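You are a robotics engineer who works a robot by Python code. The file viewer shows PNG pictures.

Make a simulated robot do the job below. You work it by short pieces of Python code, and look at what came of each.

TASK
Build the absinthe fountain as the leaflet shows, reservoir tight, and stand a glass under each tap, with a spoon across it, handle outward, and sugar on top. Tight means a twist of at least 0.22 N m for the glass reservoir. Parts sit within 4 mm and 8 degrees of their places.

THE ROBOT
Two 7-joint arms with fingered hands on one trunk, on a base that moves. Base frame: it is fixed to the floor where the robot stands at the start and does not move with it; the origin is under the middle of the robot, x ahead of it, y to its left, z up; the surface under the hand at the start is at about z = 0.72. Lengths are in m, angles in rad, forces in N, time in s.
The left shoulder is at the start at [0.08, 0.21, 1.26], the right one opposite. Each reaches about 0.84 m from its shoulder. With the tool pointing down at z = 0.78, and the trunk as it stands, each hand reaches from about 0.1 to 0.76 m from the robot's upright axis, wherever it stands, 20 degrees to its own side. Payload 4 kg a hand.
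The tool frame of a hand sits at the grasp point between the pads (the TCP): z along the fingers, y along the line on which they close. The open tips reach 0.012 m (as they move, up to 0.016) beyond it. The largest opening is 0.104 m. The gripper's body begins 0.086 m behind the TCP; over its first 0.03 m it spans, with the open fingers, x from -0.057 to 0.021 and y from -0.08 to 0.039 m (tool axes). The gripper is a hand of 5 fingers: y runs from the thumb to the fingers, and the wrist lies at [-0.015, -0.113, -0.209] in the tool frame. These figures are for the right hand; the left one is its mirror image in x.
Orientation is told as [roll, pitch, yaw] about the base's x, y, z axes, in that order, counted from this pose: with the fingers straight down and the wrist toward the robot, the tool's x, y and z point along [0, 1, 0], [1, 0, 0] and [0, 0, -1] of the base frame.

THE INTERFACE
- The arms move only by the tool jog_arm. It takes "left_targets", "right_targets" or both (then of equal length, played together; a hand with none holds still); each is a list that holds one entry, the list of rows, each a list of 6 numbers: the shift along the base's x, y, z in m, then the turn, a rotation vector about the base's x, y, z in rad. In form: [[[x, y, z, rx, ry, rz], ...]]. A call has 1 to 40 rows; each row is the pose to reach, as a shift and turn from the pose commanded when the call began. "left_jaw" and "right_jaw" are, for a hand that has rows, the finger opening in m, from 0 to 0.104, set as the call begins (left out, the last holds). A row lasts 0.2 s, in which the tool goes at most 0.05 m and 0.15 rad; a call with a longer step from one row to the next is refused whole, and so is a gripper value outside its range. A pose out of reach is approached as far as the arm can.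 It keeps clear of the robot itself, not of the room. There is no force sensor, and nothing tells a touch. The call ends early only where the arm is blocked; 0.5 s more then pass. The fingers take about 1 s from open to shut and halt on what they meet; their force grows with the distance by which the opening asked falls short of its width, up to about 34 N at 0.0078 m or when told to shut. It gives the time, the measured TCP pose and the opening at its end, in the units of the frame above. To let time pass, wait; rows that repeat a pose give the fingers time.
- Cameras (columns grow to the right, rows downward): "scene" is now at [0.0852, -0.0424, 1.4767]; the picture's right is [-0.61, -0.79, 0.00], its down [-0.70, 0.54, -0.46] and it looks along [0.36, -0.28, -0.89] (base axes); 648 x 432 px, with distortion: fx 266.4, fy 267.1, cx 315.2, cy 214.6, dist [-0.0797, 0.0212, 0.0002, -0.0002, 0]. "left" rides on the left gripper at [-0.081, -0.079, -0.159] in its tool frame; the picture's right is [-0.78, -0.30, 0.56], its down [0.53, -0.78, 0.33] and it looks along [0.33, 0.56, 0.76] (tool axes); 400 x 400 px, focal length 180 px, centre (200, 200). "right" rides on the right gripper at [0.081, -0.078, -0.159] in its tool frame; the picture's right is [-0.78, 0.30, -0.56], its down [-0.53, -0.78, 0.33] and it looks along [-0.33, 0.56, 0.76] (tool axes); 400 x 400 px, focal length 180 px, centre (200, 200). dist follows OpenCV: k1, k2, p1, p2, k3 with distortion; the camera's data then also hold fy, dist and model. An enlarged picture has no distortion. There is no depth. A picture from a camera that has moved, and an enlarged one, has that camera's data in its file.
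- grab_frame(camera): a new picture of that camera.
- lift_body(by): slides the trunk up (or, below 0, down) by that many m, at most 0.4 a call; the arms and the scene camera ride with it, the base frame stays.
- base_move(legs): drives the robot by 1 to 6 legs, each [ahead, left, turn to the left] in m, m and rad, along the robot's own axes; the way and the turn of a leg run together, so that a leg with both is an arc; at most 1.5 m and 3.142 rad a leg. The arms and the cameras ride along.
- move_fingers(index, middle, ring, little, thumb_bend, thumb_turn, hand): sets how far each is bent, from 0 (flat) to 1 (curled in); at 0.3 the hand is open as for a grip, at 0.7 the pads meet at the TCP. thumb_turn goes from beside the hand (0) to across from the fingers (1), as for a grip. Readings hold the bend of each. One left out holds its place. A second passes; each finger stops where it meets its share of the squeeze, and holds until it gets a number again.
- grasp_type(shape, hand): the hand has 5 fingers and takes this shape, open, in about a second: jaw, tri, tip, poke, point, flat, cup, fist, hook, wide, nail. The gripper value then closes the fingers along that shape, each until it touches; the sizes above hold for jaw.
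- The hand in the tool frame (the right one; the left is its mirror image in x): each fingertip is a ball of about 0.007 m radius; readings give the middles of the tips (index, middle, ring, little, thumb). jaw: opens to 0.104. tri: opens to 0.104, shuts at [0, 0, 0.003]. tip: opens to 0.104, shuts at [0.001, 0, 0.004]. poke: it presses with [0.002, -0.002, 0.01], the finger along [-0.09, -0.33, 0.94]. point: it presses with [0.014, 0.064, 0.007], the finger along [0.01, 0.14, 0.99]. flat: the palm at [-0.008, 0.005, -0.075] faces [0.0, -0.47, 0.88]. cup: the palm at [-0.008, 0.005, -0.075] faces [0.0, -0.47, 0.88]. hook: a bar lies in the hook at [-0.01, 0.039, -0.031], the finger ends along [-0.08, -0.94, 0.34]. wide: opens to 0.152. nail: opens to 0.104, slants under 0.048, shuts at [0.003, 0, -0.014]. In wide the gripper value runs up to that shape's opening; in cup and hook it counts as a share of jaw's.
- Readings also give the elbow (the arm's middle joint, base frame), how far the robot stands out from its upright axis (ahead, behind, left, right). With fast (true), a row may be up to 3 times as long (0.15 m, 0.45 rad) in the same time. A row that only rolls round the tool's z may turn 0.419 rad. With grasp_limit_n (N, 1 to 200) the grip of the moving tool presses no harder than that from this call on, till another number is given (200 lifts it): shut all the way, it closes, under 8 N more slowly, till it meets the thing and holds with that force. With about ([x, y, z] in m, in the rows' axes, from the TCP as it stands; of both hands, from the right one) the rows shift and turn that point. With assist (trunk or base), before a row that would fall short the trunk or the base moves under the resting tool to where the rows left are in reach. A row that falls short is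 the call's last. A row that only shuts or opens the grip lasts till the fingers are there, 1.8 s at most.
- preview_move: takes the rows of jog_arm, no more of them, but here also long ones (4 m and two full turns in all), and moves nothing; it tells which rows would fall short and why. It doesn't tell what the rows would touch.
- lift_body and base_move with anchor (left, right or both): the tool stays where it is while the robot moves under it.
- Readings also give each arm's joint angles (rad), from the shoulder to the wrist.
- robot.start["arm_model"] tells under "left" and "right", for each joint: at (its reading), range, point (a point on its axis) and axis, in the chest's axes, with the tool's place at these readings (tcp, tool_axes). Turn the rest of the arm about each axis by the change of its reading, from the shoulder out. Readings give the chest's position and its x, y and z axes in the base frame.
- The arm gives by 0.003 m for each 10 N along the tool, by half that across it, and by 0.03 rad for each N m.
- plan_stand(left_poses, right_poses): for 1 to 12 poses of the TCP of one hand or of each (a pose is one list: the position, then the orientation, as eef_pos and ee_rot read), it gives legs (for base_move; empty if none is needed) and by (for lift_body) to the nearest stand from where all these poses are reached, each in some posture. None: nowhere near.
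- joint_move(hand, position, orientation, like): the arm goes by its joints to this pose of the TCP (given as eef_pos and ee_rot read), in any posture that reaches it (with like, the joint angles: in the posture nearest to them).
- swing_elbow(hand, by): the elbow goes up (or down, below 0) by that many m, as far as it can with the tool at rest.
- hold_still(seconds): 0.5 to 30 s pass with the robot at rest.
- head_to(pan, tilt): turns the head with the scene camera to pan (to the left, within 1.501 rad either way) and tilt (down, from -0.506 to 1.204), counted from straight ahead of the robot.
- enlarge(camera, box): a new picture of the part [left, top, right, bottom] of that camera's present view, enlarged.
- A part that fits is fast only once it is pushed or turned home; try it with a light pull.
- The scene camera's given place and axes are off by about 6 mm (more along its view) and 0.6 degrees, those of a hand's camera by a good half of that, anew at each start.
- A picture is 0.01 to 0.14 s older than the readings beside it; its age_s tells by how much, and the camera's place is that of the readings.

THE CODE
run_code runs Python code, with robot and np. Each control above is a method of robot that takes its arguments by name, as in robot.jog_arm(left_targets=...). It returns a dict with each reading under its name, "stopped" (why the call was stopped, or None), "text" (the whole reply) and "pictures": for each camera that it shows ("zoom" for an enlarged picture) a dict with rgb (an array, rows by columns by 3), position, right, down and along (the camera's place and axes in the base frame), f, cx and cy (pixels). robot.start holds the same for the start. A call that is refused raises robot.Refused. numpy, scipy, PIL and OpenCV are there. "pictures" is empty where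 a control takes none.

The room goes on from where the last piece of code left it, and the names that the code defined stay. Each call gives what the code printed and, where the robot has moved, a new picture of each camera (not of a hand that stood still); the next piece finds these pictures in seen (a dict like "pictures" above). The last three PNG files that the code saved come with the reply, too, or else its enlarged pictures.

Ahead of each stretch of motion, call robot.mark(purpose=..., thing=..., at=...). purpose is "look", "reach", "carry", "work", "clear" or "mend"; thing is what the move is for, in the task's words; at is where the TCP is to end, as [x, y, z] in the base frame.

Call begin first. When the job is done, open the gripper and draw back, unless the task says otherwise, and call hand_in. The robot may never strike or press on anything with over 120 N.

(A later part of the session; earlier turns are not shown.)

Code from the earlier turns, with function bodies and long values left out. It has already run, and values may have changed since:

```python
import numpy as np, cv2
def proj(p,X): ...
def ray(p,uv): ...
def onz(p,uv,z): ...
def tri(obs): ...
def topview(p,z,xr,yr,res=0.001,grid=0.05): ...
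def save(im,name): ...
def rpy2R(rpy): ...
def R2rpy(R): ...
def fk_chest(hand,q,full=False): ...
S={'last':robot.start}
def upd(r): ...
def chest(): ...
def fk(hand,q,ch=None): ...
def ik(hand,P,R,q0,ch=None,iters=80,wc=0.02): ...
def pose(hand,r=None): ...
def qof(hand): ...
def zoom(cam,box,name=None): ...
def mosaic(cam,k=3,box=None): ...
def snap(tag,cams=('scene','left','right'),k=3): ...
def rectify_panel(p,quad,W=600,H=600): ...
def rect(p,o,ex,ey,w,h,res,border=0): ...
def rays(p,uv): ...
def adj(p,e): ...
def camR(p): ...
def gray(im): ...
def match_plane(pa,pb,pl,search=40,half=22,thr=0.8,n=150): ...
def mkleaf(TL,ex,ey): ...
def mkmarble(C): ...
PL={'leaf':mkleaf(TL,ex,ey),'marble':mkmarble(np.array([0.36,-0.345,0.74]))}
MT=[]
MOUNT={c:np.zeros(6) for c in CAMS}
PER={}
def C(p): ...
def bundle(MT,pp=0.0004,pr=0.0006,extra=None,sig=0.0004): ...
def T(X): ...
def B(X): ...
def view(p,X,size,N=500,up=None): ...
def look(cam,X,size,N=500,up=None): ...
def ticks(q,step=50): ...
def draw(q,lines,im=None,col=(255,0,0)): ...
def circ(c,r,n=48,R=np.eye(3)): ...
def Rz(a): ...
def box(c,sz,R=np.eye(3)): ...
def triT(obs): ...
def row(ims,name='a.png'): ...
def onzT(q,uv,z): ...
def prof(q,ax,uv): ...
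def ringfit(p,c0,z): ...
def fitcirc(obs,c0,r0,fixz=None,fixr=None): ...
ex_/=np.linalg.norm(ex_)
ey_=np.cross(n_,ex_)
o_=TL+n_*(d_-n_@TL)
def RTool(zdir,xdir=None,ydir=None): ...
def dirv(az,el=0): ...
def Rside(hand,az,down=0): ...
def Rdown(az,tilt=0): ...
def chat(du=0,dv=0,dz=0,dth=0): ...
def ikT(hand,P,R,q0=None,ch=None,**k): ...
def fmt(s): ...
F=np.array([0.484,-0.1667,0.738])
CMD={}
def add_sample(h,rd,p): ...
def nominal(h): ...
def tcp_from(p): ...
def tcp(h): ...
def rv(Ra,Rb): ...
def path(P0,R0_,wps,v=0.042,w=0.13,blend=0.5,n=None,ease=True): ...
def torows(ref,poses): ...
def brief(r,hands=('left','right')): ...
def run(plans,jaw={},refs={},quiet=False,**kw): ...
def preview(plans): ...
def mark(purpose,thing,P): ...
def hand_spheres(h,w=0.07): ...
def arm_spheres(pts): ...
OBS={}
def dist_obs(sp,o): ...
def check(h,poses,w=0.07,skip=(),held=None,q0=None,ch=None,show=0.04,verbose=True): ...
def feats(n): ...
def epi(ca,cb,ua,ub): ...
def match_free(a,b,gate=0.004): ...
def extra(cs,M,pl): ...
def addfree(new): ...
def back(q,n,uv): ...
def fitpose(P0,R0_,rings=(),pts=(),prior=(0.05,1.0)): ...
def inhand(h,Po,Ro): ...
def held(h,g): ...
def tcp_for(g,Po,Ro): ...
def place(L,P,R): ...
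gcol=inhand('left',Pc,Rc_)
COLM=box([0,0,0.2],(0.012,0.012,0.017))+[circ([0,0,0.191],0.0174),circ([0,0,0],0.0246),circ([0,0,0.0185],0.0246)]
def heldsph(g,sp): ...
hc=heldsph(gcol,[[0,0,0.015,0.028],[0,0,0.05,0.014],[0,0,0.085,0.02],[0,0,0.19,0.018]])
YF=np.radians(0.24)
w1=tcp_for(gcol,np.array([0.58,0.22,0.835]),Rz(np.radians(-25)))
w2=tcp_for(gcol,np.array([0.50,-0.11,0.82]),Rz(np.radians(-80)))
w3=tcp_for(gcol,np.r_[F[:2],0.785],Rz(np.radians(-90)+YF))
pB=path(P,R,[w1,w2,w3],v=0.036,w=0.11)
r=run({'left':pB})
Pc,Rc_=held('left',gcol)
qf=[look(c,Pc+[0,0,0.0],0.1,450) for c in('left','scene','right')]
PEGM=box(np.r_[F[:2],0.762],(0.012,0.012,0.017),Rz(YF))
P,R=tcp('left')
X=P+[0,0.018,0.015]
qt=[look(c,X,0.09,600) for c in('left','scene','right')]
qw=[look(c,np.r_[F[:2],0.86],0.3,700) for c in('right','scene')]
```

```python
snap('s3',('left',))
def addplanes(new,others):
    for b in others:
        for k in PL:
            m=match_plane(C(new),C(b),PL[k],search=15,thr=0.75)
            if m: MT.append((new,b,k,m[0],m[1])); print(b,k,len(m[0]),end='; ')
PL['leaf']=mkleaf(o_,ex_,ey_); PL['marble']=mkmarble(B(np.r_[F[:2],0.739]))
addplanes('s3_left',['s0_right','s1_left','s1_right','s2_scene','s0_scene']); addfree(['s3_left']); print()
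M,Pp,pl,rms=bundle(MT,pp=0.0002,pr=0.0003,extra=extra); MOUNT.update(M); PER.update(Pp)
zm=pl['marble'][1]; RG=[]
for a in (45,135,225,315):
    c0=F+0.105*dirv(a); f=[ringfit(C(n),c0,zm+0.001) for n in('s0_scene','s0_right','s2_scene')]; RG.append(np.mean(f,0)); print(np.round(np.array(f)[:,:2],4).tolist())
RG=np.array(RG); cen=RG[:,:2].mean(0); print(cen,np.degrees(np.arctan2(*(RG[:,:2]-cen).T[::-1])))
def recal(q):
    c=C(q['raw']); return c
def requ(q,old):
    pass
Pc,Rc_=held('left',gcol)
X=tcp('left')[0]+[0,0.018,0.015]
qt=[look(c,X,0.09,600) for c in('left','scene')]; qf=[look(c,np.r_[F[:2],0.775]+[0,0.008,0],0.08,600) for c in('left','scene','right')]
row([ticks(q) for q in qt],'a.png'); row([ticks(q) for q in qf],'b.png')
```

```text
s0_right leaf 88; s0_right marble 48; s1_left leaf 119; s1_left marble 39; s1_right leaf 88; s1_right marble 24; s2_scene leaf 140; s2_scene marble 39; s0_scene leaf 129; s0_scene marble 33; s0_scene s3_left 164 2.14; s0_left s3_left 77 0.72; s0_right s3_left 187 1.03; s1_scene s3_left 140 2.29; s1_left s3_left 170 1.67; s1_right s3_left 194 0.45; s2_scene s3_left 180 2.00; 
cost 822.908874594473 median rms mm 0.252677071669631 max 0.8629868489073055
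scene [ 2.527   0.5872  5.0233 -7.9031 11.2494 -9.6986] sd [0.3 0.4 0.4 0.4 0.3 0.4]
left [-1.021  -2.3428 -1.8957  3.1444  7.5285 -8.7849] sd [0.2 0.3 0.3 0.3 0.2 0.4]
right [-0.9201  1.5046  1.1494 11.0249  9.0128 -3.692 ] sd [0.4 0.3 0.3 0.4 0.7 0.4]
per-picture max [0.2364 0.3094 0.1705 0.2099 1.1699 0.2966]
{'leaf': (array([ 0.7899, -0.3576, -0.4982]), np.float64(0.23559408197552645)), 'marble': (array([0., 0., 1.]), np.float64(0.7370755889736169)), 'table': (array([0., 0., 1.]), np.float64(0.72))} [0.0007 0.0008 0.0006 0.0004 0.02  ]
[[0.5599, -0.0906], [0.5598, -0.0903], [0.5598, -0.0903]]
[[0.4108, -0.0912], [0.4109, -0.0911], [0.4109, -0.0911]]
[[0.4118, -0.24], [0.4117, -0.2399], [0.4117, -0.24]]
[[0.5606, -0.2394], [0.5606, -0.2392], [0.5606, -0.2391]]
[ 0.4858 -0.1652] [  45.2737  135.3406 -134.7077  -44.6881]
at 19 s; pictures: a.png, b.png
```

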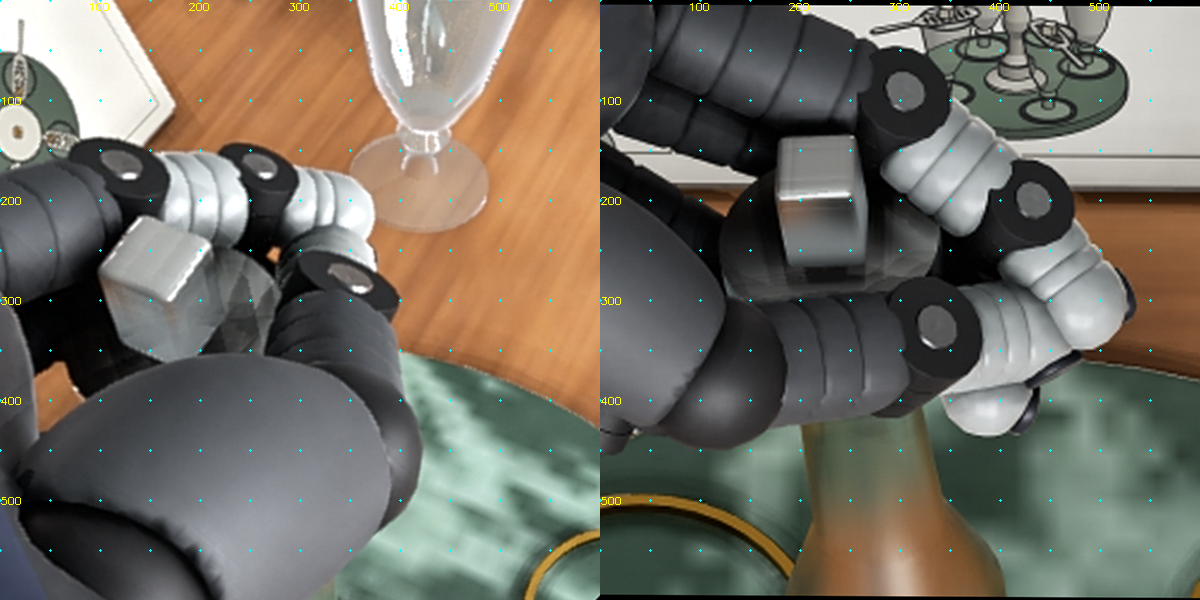

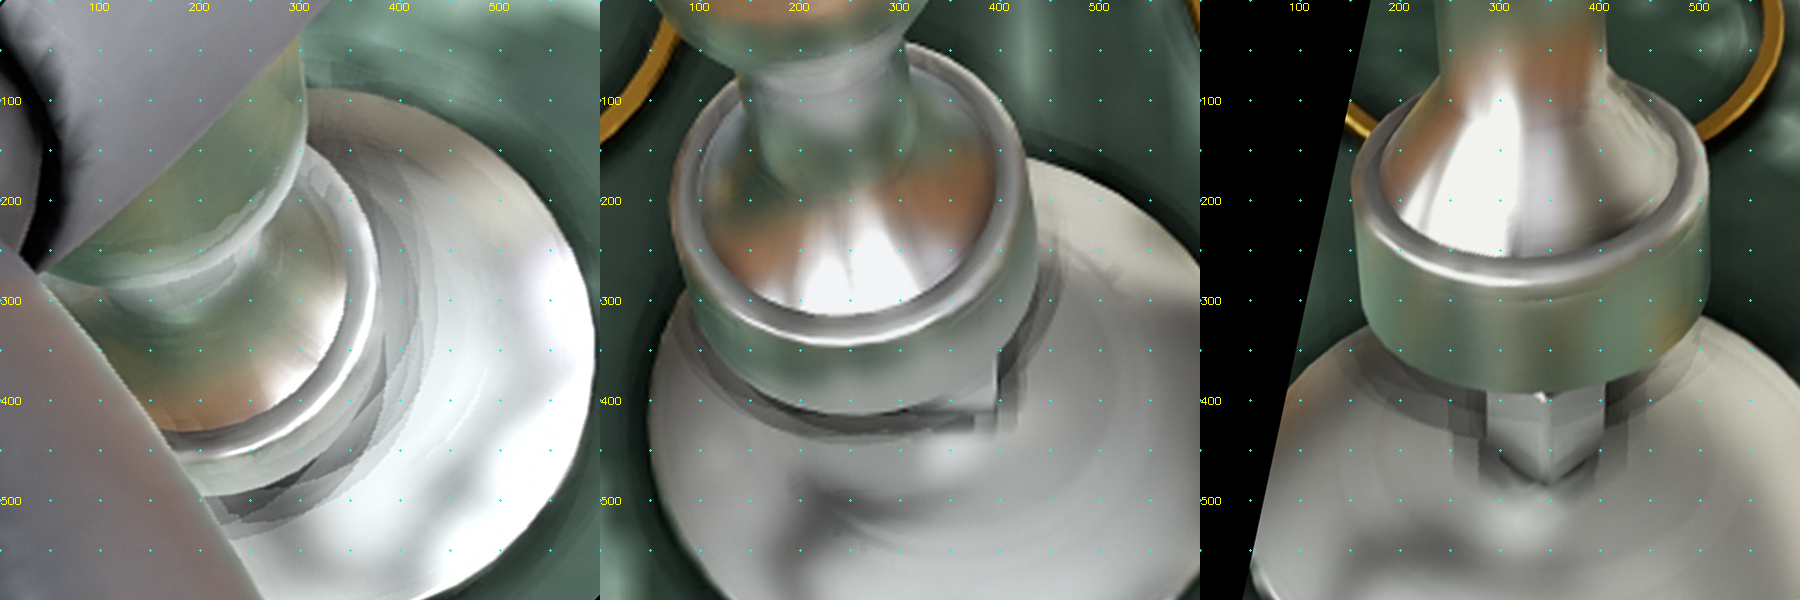

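```python
F=np.r_[cen,zm]; YF=np.radians(0.3)
rings=[(qf[0],0.0185,0.0243,[(379,285),(350,185),(330,400),(230,452)]),(qf[0],0.0,0.0243,[(220,496),(300,462)]),
(qf[1],0.0185,0.0243,[(70,195),(429,195),(250,349),(130,308),(370,308),(350,60)]),(qf[1],0.0,0.0243,[(260,415),(160,385),(420,315)]),
(qf[2],0.0185,0.0243,[(152,190),(511,190),(332,290)]),(qf[2],0.0,0.0243,[(335,393),(220,368),(450,368)])]
pts=[(qt[0],(a_,b_,.2085),uv) for (a_,b_),uv in zip([(-.0057,.0057),(.0057,.0057),(.0057,-.0057),(-.0057,-.0057)],[(143,214),(213,243),(170,304),(99,271)])]
pts=[(qt[0],(.0057,-.0057,.2085),(143,214)),(qt[0],(-.0057,-.0057,.2085),(213,243)),(qt[0],(-.0057,.0057,.2085),(170,304)),(qt[0],(.0057,.0057,.2085),(99,271))]
# body axes = table axes here (yaw 0): corners named by their (u,v) signs
pts=[(qt[0],(.0057,-.0057,.2085),(143,214)),(qt[0],(-.0057,-.0057,.2085),(213,243)),(qt[0],(-.0057,.0057,.2085),(170,304)),(qt[0],(.0057,.0057,.2085),(99,271)),
(qt[1],(.0057,.0057,.2085),(179,138)),(qt[1],(.0057,-.0057,.2085),(255,136)),(qt[1],(-.0057,-.0057,.2085),(252,198)),(qt[1],(-.0057,.0057,.2085),(176,199))]
Pc,Rc_=fitpose(np.r_[F[:2],0.775],np.eye(3),rings,pts); gcol=inhand('left',Pc,Rc_); print(gcol, F)
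PEGM=box(np.r_[F[:2],0.7605],(0.012,0.012,0.017),Rz(YF))
row([draw(q,place(COLM,Pc,Rc_)) for q in qt],'a.png'); row([draw(q,place(COLM,Pc,Rc_)+PEGM) for q in qf],'b.png')
```

```text
fit rms 0.57 mm P [ 0.4961 -0.1539  0.7661] rot deg [-5.849   1.3995 -1.0896]
(array([0.1653, 0.0209, 0.065 ]), array([[ 0.0015,  0.5171, -0.8559],
       [ 0.9935, -0.098 , -0.0574],
       [-0.1136, -0.8503, -0.5139]])) [ 0.4858 -0.1652  0.7371]
at 19 s; pictures: a.png, b.png
```

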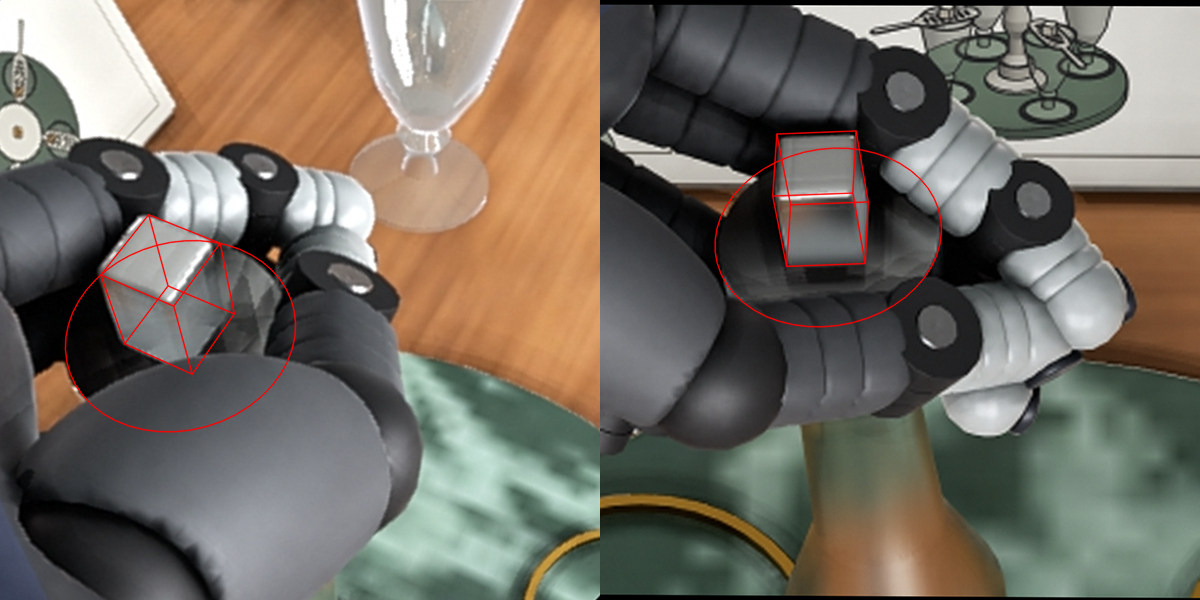

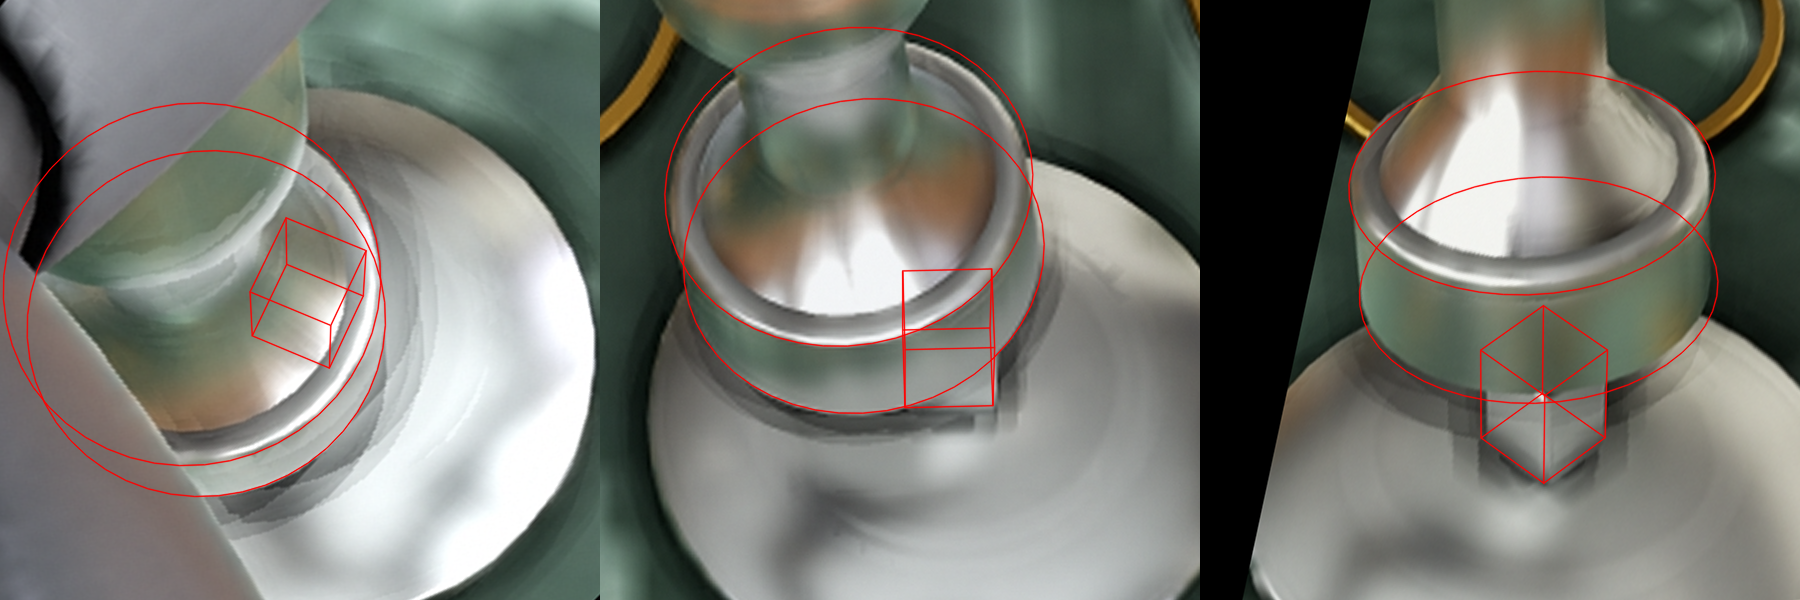

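```python
P,R=tcp('left'); print(S['last']['left_bend'])
for nm,a_,b_ in[('idx PIP',(120,165),(303,91)),('idx DIP',(261,166),(434,199)),('thumb IP',(350,278),(337,326))]:
    X,e=triT([(qt[0],a_),(qt[1],b_)]); print(nm,R.T@(X-P),e)
# hand as seen in its own x=0 plane
def handplane(h,p,x0=0.0,res=0.0002):
    P,R=tcp(h); im=rect(p,B(P+R@[x0,0.08,-0.11]),B(R[:,2]),-B(R[:,1]),0.14,0.16,res)
    for y in np.arange(-0.08,0.081,0.01):
        for z in np.arange(-0.11,0.031,0.01): cv2.circle(im,(int((z+0.11)/res),int((0.08-y)/res)),3 if abs(y)<1e-6 and abs(z)<1e-6 else 1,(0,255,255),-1)
    return im
s1=look('scene',P+R@[0,0,-0.04],0.22,900); s2=look('left',P+R@[0,0,-0.04],0.22,900)
row([handplane('left',s1,-0.009),handplane('left',s2,-0.009)],'a.png')
for az in(30,45,60,75,90):
    Rr=Rside('right',az,0); Pr=np.r_[F[:2],0.837]+0.025*Rr[:,2]
    print(az); check('right',[(Pr,Rr)]*3,w=0.06,show=0.05)
```

```text
[0.69, 0.73, 1.0, 1.0, 0.75, 1.0]
idx PIP [-0.0186  0.0255 -0.0323] [0.5913 0.5913]
idx DIP [-0.017   0.0166 -0.008 ] [0.3124 0.3124]
thumb IP [-0.0099 -0.0083 -0.0173] [0.3511 0.3511]
30
right 3 rows; ik err 0.000 max dq 3.13 marg 0.87 | end q=[-0.08  0.14 -0.92  0.92  1.41  1.13  0.62] ep=0.000 er=0.00 marg=0.88 elbow=[ 0.11 -0.37  0.96] wrist=[ 0.27 -0.16  0.82]
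   near: ['dome/hand 31mm r0 s15', 'marble/hand 32mm r0 s26', 'marble/arm 33mm r2 s0', 'table/arm 34mm r2 s0', 'peg/hand 39mm r0 s15', 'table/hand 47mm r0 s27']
45
right 3 rows; ik err 0.000 max dq 2.71 marg 0.98 | end q=[-0.89 -0.01  0.25  1.03  0.8   0.72  0.92] ep=0.000 er=0.00 marg=0.98 elbow=[ 0.06 -0.37  0.96] wrist=[ 0.28 -0.22  0.82]
   near: ['dome/hand 31mm r0 s15', 'marble/hand 32mm r0 s26', 'marble/arm 32mm r1 s0', 'table/arm 34mm r2 s0', 'peg/hand 39mm r0 s15', 'table/hand 47mm r0 s27']
60
right 3 rows; ik err 0.000 max dq 2.39 marg 0.03 | end q=[ 1.39 -0.34 -1.16  1.05  2.1  -0.74 -1.05] ep=0.000 er=0.00 marg=0.48 elbow=[ 0.04 -0.25  0.98] wrist=[ 0.3  -0.27  0.82]
   near: ['dome/hand 31mm r0 s15', 'marble/hand 31mm r0 s26', 'marble/arm 32mm r2 s0', 'table/arm 34mm r2 s0', 'peg/hand 39mm r0 s15', 'table/hand 47mm r0 s27']
75
right 3 rows; ik err 0.000 max dq 1.89 marg 0.52 | end q=[-0.28  0.03  0.11  1.    2.34 -0.72 -0.91] ep=0.000 er=0.00 marg=0.52 elbow=[ 0.07 -0.36  0.96] wrist=[ 0.33 -0.31  0.82]
   near: ['dome/hand 31mm r0 s15', 'marble/hand 31mm r0 s26', 'marble/arm 32mm r2 s0', 'table/arm 34mm r2 s0', 'peg/hand 40mm r0 s15', 'g1/arm 41mm r2 s0', 'table/hand 47mm r0 s27']
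90
right 3 rows; ik err 0.000 max dq 1.46 marg 0.82 | end q=[-0.5   0.19  0.65  0.86  1.77 -1.09 -0.64] ep=0.000 er=0.00 marg=0.82 elbow=[ 0.11 -0.33  0.96] wrist=[ 0.37 -0.35  0.82]
   near: ['g1/arm -15mm r0 s0', 'g1/hand -2mm r0 s27', 'dome/hand 31mm r0 s15', 'marble/hand 32mm r0 s26', 'marble/arm 32mm r2 s0', 'table/arm 34mm r2 s0', 'peg/hand 40mm r0 s15', 'table/hand 47mm r0 s27']
at 19 s; pictures: a.png
```

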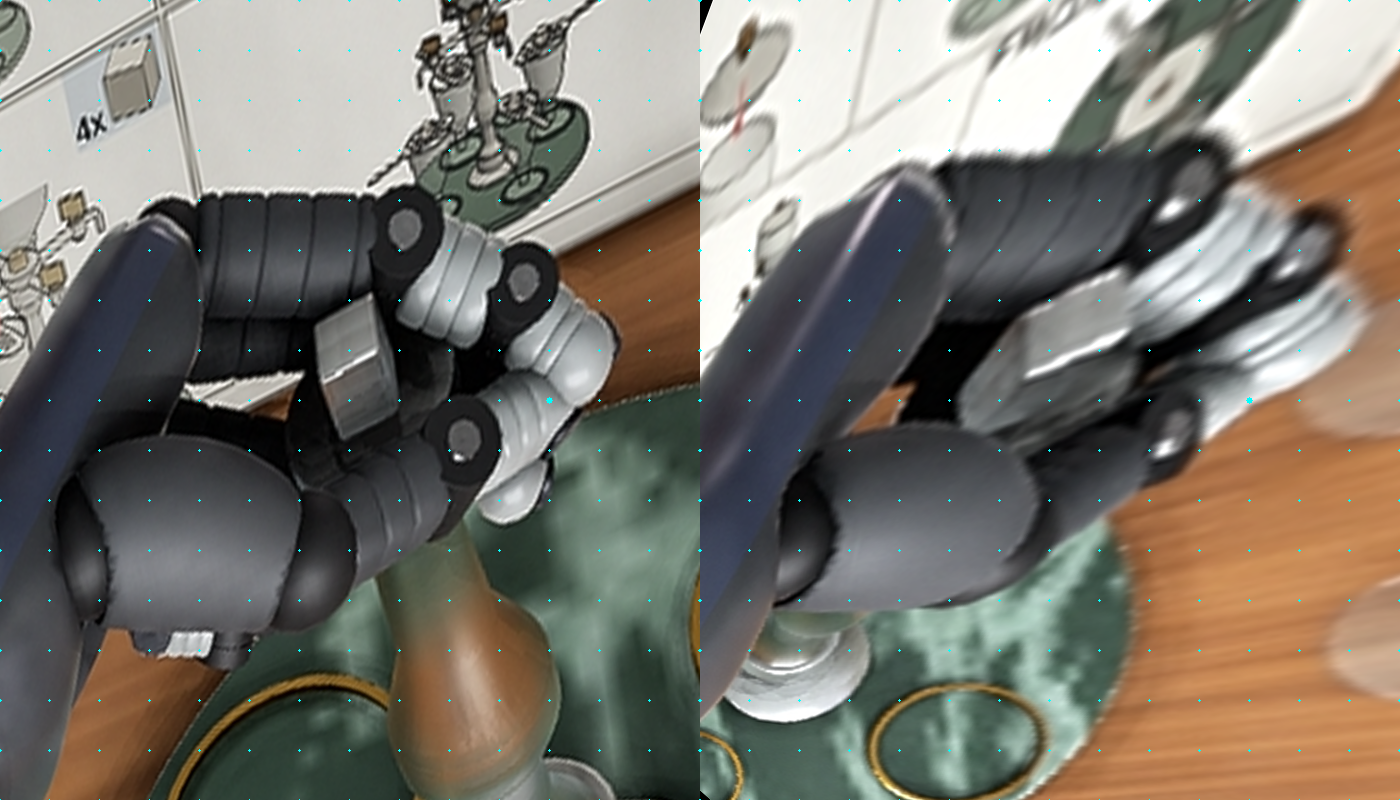

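```python
P,R=tcp('left'); mark('mend','column',P+[0,0,0.009])
r=run({'left':path(P,R,[(P+[0,0,0.009],None)],n=3)}); print(r['left_fingertips'],r['left_bend'])
Pc,Rc_=held('left',gcol); print(Pc)
X=Pc+Rc_[:,2]*0.195
qt=[look(c,X,0.07,500) for c in('left','scene')]; qf=[look(c,np.r_[F[:2],0.78]+[0,0.008,0],0.08,600) for c in('left','scene','right')]
row([draw(q,place(COLM,Pc,Rc_),ticks(q)) for q in qt],'a.png'); row([draw(q,place(COLM,Pc,Rc_)+PEGM,ticks(q)) for q in qf],'b.png')
```

```text
t 21.0 stopped: None
  left [ 0.4831 -0.1672  0.9457] w 0.0034 tri q [-0.37, 0.164, 0.36, 1.581, 0.99, -1.14, 0.192] elbow [0.1  0.04 0.96]
  ! left joints allow a turn about the tool's z of: [2.094, -1.571]
  err mm [-2.9047 -3.2617 -4.8922] deg [-0.4766  0.705  -0.0758]
[[-0.0094, 0.008, 0.0028], [0.0103, 0.0004, -0.0031], [0.0253, -0.0042, -0.0663], [0.0378, -0.006, -0.0702], [-0.0014, 0.0062, -0.003]] [0.7, 0.73, 1.0, 1.0, 0.77, 1.0]
[ 0.491  -0.1587  0.77  ]
at 21 s; pictures: scene, left, a.png, b.png
```

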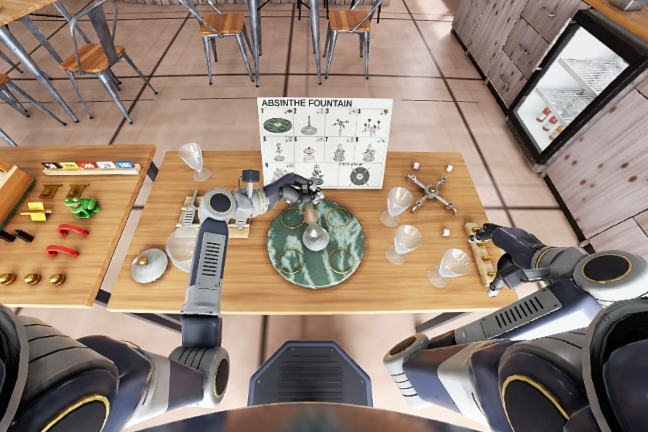

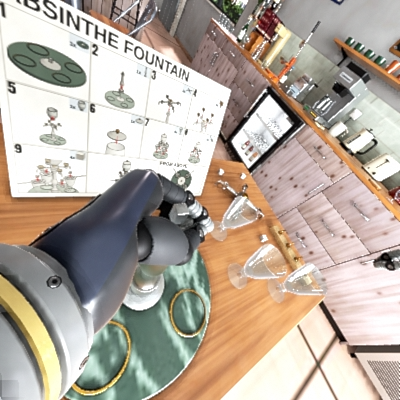

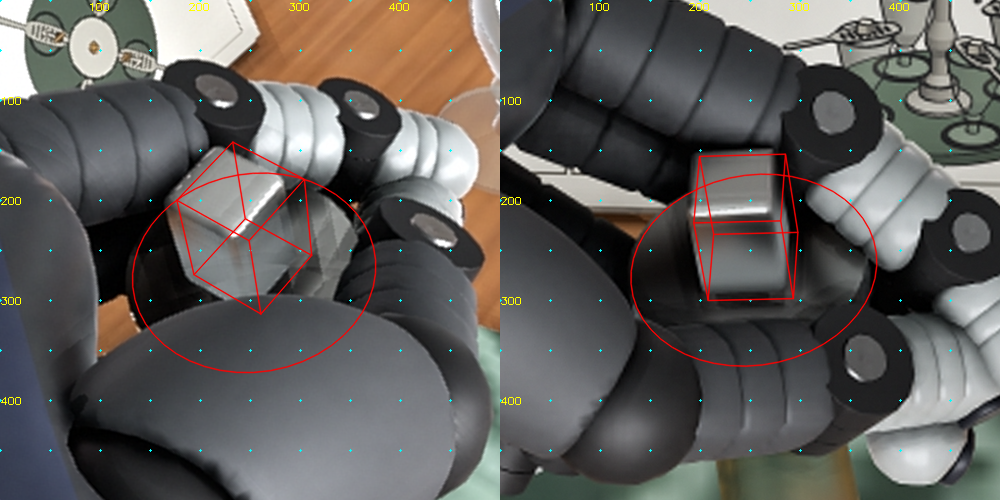

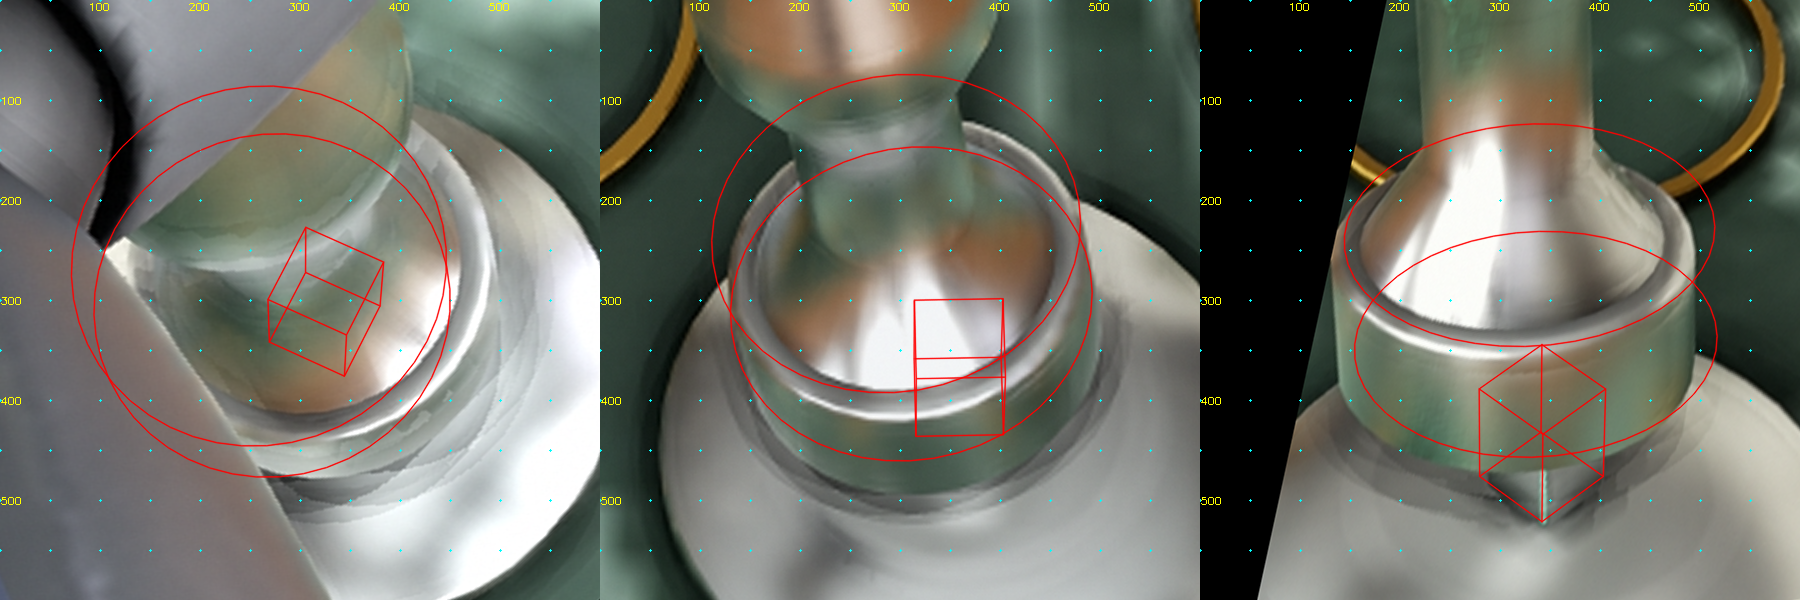

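```python
rf=0.0238
rings=[(qf[0],0.0185,rf,[(493,270),(465,175),(440,390),(320,440)]),(qf[0],0.0,rf,[(320,478),(410,448)]),
(qf[1],0.0185,rf,[(130,275),(486,275),(308,423),(190,387),(425,385),(400,131)]),(qf[1],0.0,rf,[(315,493),(210,462),(430,456)]),
(qf[2],0.0185,rf,[(132,262),(496,255),(315,365)]),(qf[2],0.0,rf,[(320,472),(200,447),(440,446)])]
s_=.0055
pts=[(qt[0],(s_,-s_,.2085),(219,146)),(qt[0],(-s_,-s_,.2085),(286,178)),(qt[0],(-s_,s_,.2085),(235,238)),(qt[0],(s_,s_,.2085),(168,202)),
(qt[1],(s_,s_,.2085),(193,152)),(qt[1],(s_,-s_,.2085),(273,150)),(qt[1],(-s_,-s_,.2085),(271,217)),(qt[1],(-s_,s_,.2085),(191,218))]
Pc,Rc_=fitpose(Pc,Rc_,rings,pts); gcol=inhand('left',Pc,Rc_); print(gcol, F)
row([draw(q,place(COLM,Pc,Rc_)+PEGM) for q in qf],'b.png')
w=tcp_for(gcol,np.r_[F[:2],0.752],Rz(YF)); check('left',[w]*2,w=0.0); print(w)
```

```text
fit rms 0.46 mm P [ 0.4845 -0.1611  0.7709] rot deg [-7.3132  4.2175 -0.4453]
(array([0.1637, 0.0147, 0.0678]), array([[ 0.0394,  0.5319, -0.8459],
       [ 0.9936, -0.1109, -0.0235],
       [-0.1063, -0.8395, -0.5328]])) [ 0.4858 -0.1652  0.7371]
left 2 rows; ik err 0.000 max dq 0.15 marg 0.94 | end q=[-0.46  0.12  0.29  1.63  0.84 -0.99  0.23] ep=0.000 er=0.00 marg=0.94 elbow=[0.09 0.05 0.96] wrist=[0.38 0.   1.03]
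   near: []
(array([ 0.4721, -0.1938,  0.9269]), array([[ 0.0366,  0.9941, -0.1019],
       [ 0.5321, -0.1057, -0.8401],
       [-0.8459, -0.0235, -0.5328]]))
at 21 s; pictures: b.png
```

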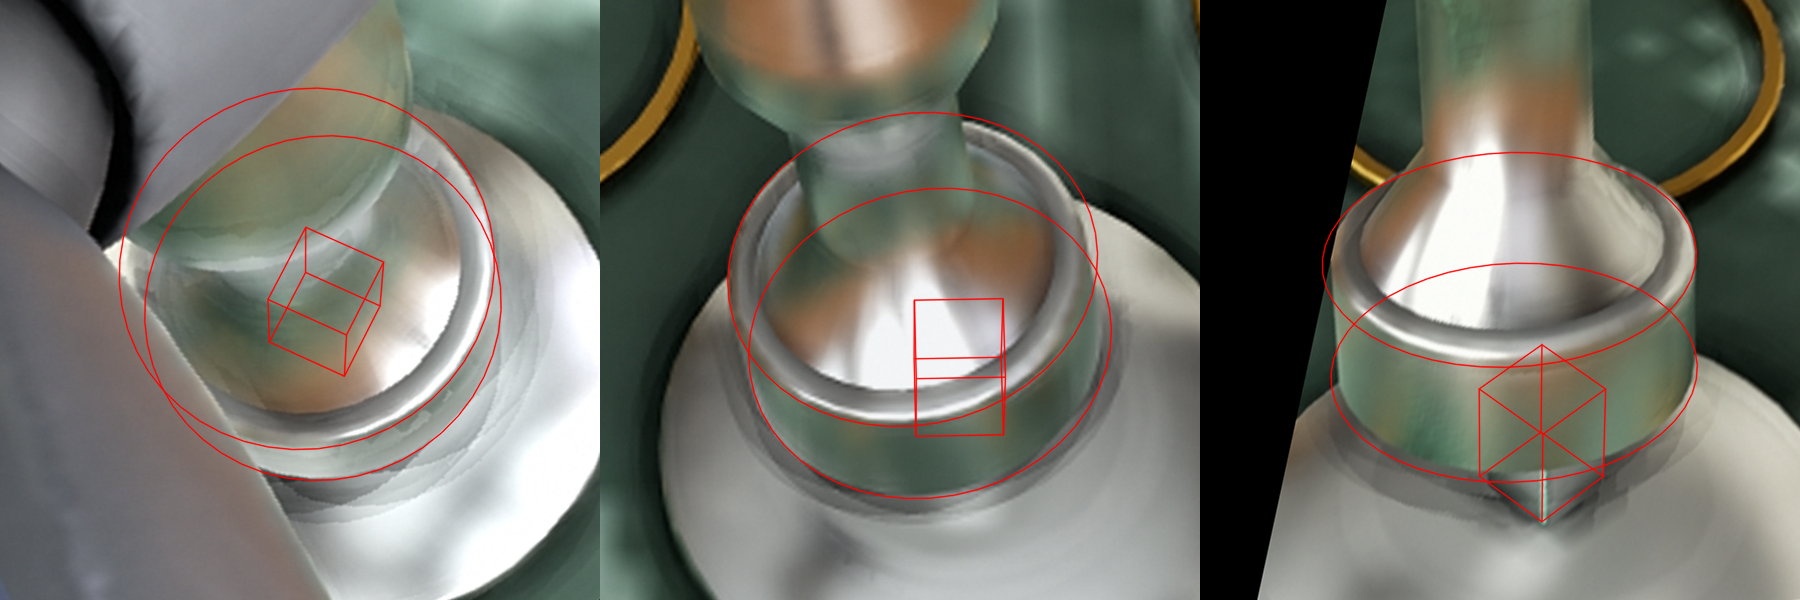

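```python
P,R=tcp('left'); w1=tcp_for(gcol,Pc+[0,0,0.004],Rc_); w2=tcp_for(gcol,np.r_[F[:2],0.776],Rz(YF))
mark('carry','column',w[0])
r=run({'left':path(P,R,[w1,w2],v=0.012,w=0.04)}); print(r['left_fingertips'],r['left_bend'])
Pc,Rc_=held('left',gcol); print(Pc)
X=Pc+Rc_[:,2]*0.195
qt=[look(c,X,0.07,500) for c in('left','scene')]; qf=[look(c,np.r_[F[:2],0.78],0.08,600) for c in('left','scene','right')]
row([draw(q,place(COLM,Pc,Rc_),ticks(q)) for q in qt],'a.png'); row([draw(q,place(COLM,Pc,Rc_)+PEGM,ticks(q)) for q in qf],'b.png')
```

```text
t 22.7 stopped: None
  left [ 0.4716 -0.1933  0.9496] w 0.0034 tri q [-0.449, 0.131, 0.29, 1.686, 0.81, -1.045, 0.286] elbow [0.09 0.05 0.96]
  ! left joints allow a turn about the tool's z of: [2.967, -1.571]
  err mm [ 0.6221  1.672  -0.7387] deg [-0.2328  0.1126 -0.2205]
[[-0.0094, 0.008, 0.0028], [0.0103, 0.0004, -0.0031], [0.0253, -0.0042, -0.0663], [0.0378, -0.006, -0.0702], [-0.0014, 0.0062, -0.003]] [0.7, 0.73, 1.0, 1.0, 0.77, 1.0]
[ 0.4862 -0.1643  0.7751]
at 23 s; pictures: scene, left, a.png, b.png
```

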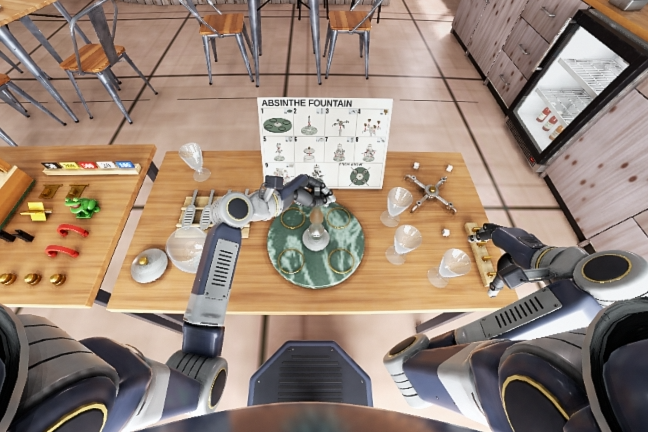

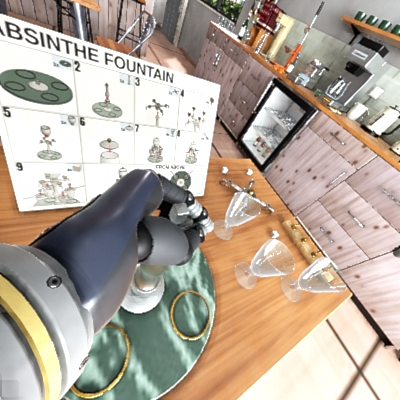

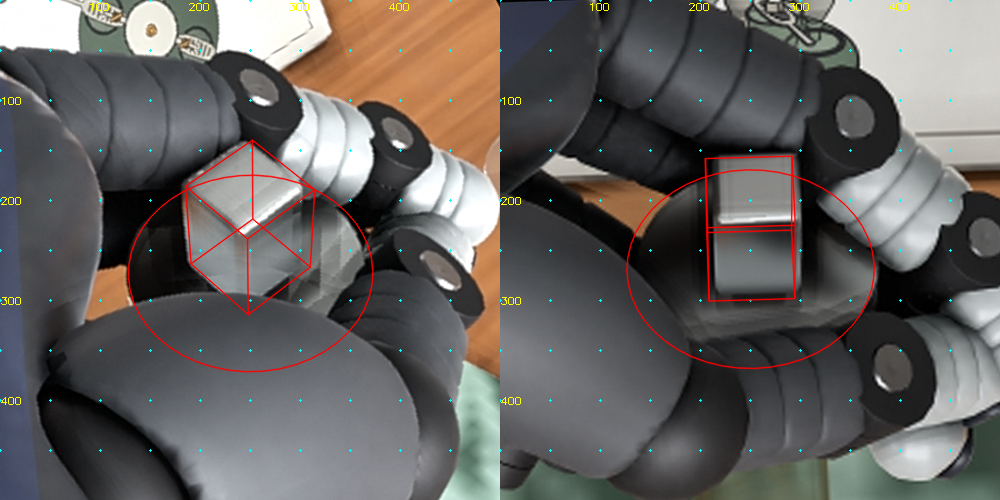

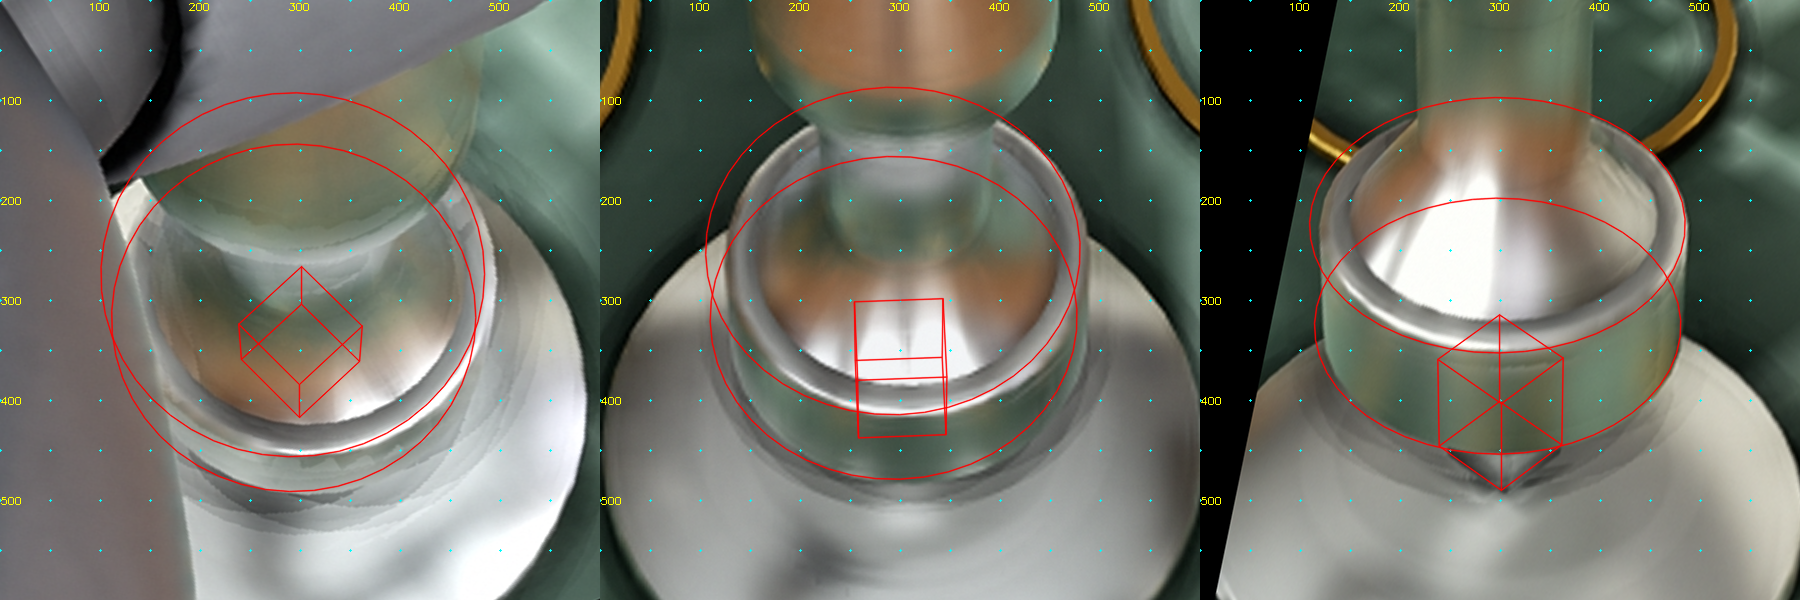

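```python
P,R=tcp('left'); r=run({'left':path(P,R,[(P+[0,0.0007,-0.004],None),(P+[0,0.0007,-0.014],None)],n=4)}); print(r['left_fingertips'],r['left_bend'])
Pc,Rc_=held('left',gcol); print(Pc)
qf=[look(c,np.r_[F[:2],0.77],0.08,500) for c in('left','scene','right')]
row([draw(q,place(COLM,Pc,Rc_)+PEGM,ticks(q)) for q in qf],'b.png')
```

```text
t 23.9 stopped: None
  left [ 0.4722 -0.1919  0.9361] w 0.0034 tri q [-0.45, 0.113, 0.286, 1.658, 0.822, -1.009, 0.26] elbow [0.09 0.05 0.96]
  ! left joints allow a turn about the tool's z of: [2.967, -2.793]
  err mm [ 0.2247 -0.1706 -0.2945] deg [0.192  0.059  0.4712]
[[-0.0094, 0.008, 0.0028], [0.0103, 0.0004, -0.0031], [0.0253, -0.0042, -0.0663], [0.0378, -0.006, -0.0702], [-0.0021, 0.0063, -0.0021]] [0.7, 0.73, 1.0, 1.0, 0.77, 1.0]
[ 0.486  -0.1631  0.7609]
at 24 s; pictures: scene, left, b.png
```

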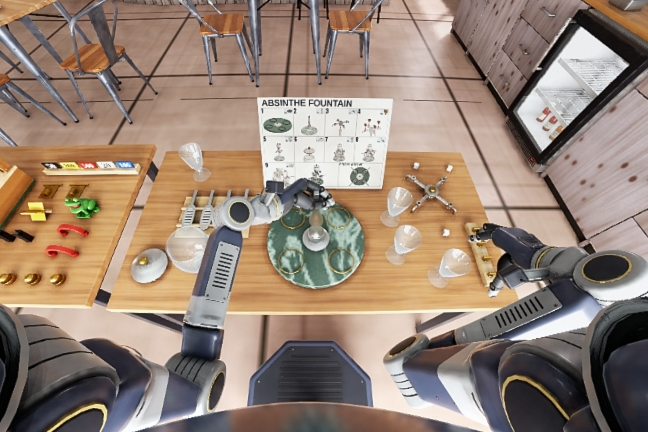

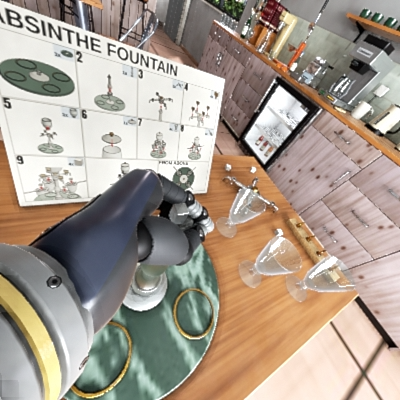

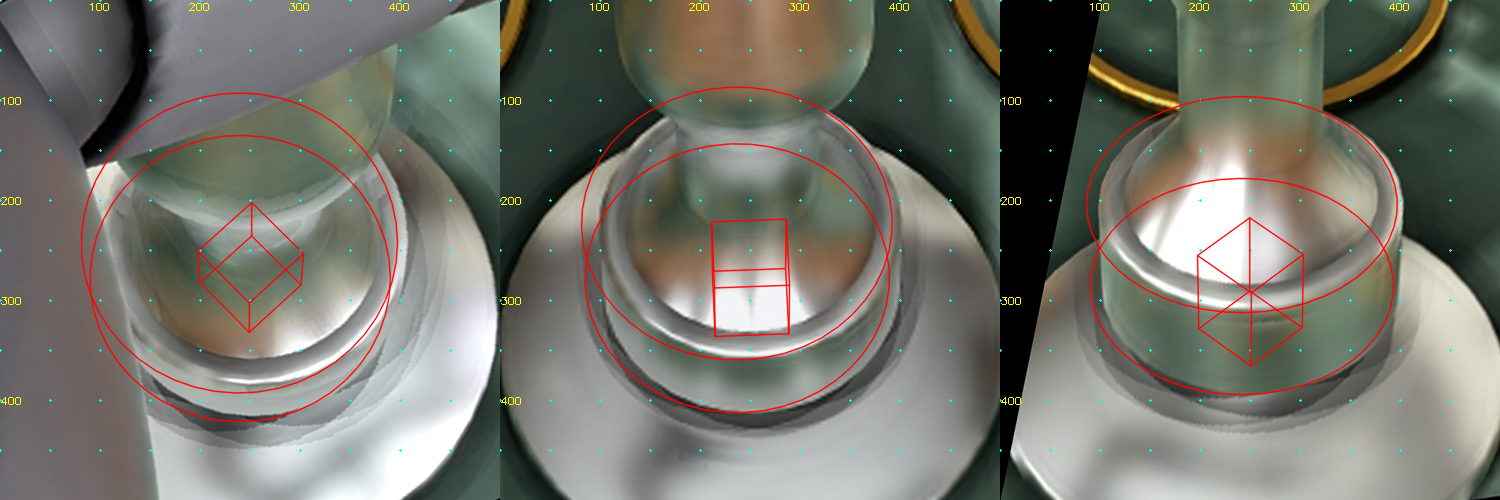

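```python
P,R=tcp('left'); mark('work','column',P+[0,0,-0.009])
r=run({'left':path(P,R,[(P+[0,-0.0005,-0.015],None)],n=4)}); print(r['left_fingertips'],r['left_bend'])
Pc,Rc_=held('left',gcol); print(Pc)
qf=[look(c,np.r_[F[:2],0.76],0.09,500) for c in('left','scene','right')]
row([draw(q,place(COLM,np.r_[F[:2],0.752],Rz(YF)),ticks(q)) for q in qf],'b.png')
```

```text
t 25.2 stopped: None
  left [ 0.4715 -0.1929  0.9228] w 0.0029 tri q [-0.45, 0.105, 0.284, 1.623, 0.843, -0.974, 0.22] elbow [0.09 0.05 0.96]
  ! left joints allow a turn about the tool's z of: [2.793, -1.745]
  err mm [0.4152 1.3906 3.5405] deg [ 0.1577 -0.269  -0.1432]
[[-0.0091, 0.0079, 0.0031], [0.0098, -0.0011, -0.003], [0.0253, -0.0042, -0.0663], [0.0378, -0.006, -0.0702], [-0.0021, 0.0063, -0.0021]] [0.7, 0.74, 1.0, 1.0, 0.78, 1.0]
[ 0.4873 -0.1617  0.7496]
at 25 s; pictures: scene, left, b.png
```

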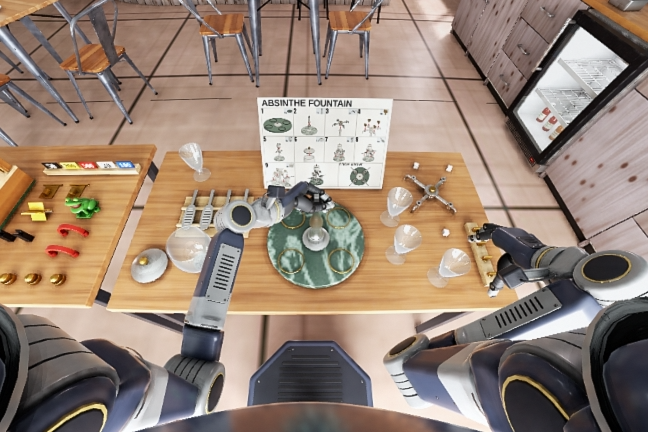

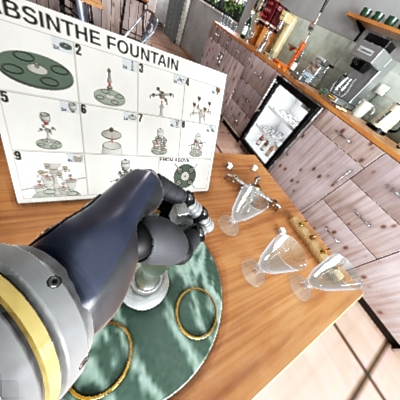

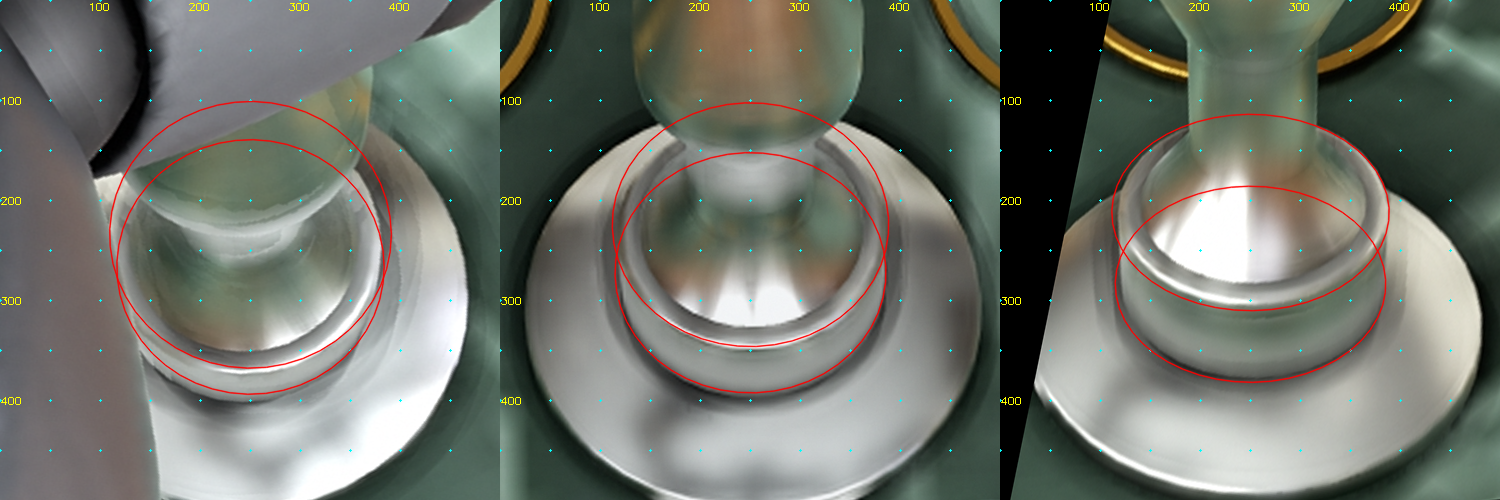

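```python
Pk,Rk=CMD['left']; r=run({'left':path(Pk,Rk,[(Pk+[0,0,0.011],None)],n=3)},refs={'left':(Pk,Rk)}); print(r['left_fingertips'],r['left_bend'])
print(held('left',gcol)[0])
qf2=[look(c,np.r_[F[:2],0.76],0.09,500) for c in('scene','right')]
row([draw(q,place(COLM,np.r_[F[:2],0.752],Rz(YF)),ticks(q)) for q in qf2],'b.png')
```

```text
t 26.2 stopped: None
  left [ 0.4711 -0.1941  0.9309] w 0.0033 tri q [-0.45, 0.112, 0.283, 1.644, 0.826, -0.997, 0.253] elbow [0.09 0.05 0.96]
  ! left joints allow a turn about the tool's z of: [2.793, -1.745]
  err mm [ 1.3818 -0.1953 -1.0595] deg [0.0095 0.126  0.0818]
[[-0.0083, 0.0073, 0.0025], [0.0098, -0.0011, -0.003], [0.0253, -0.0042, -0.0663], [0.0378, -0.006, -0.0702], [-0.0021, 0.0063, -0.0021]] [0.7, 0.74, 1.0, 1.0, 0.78, 1.0]
[ 0.4869 -0.1637  0.7558]
at 26 s; pictures: scene, left, b.png
```

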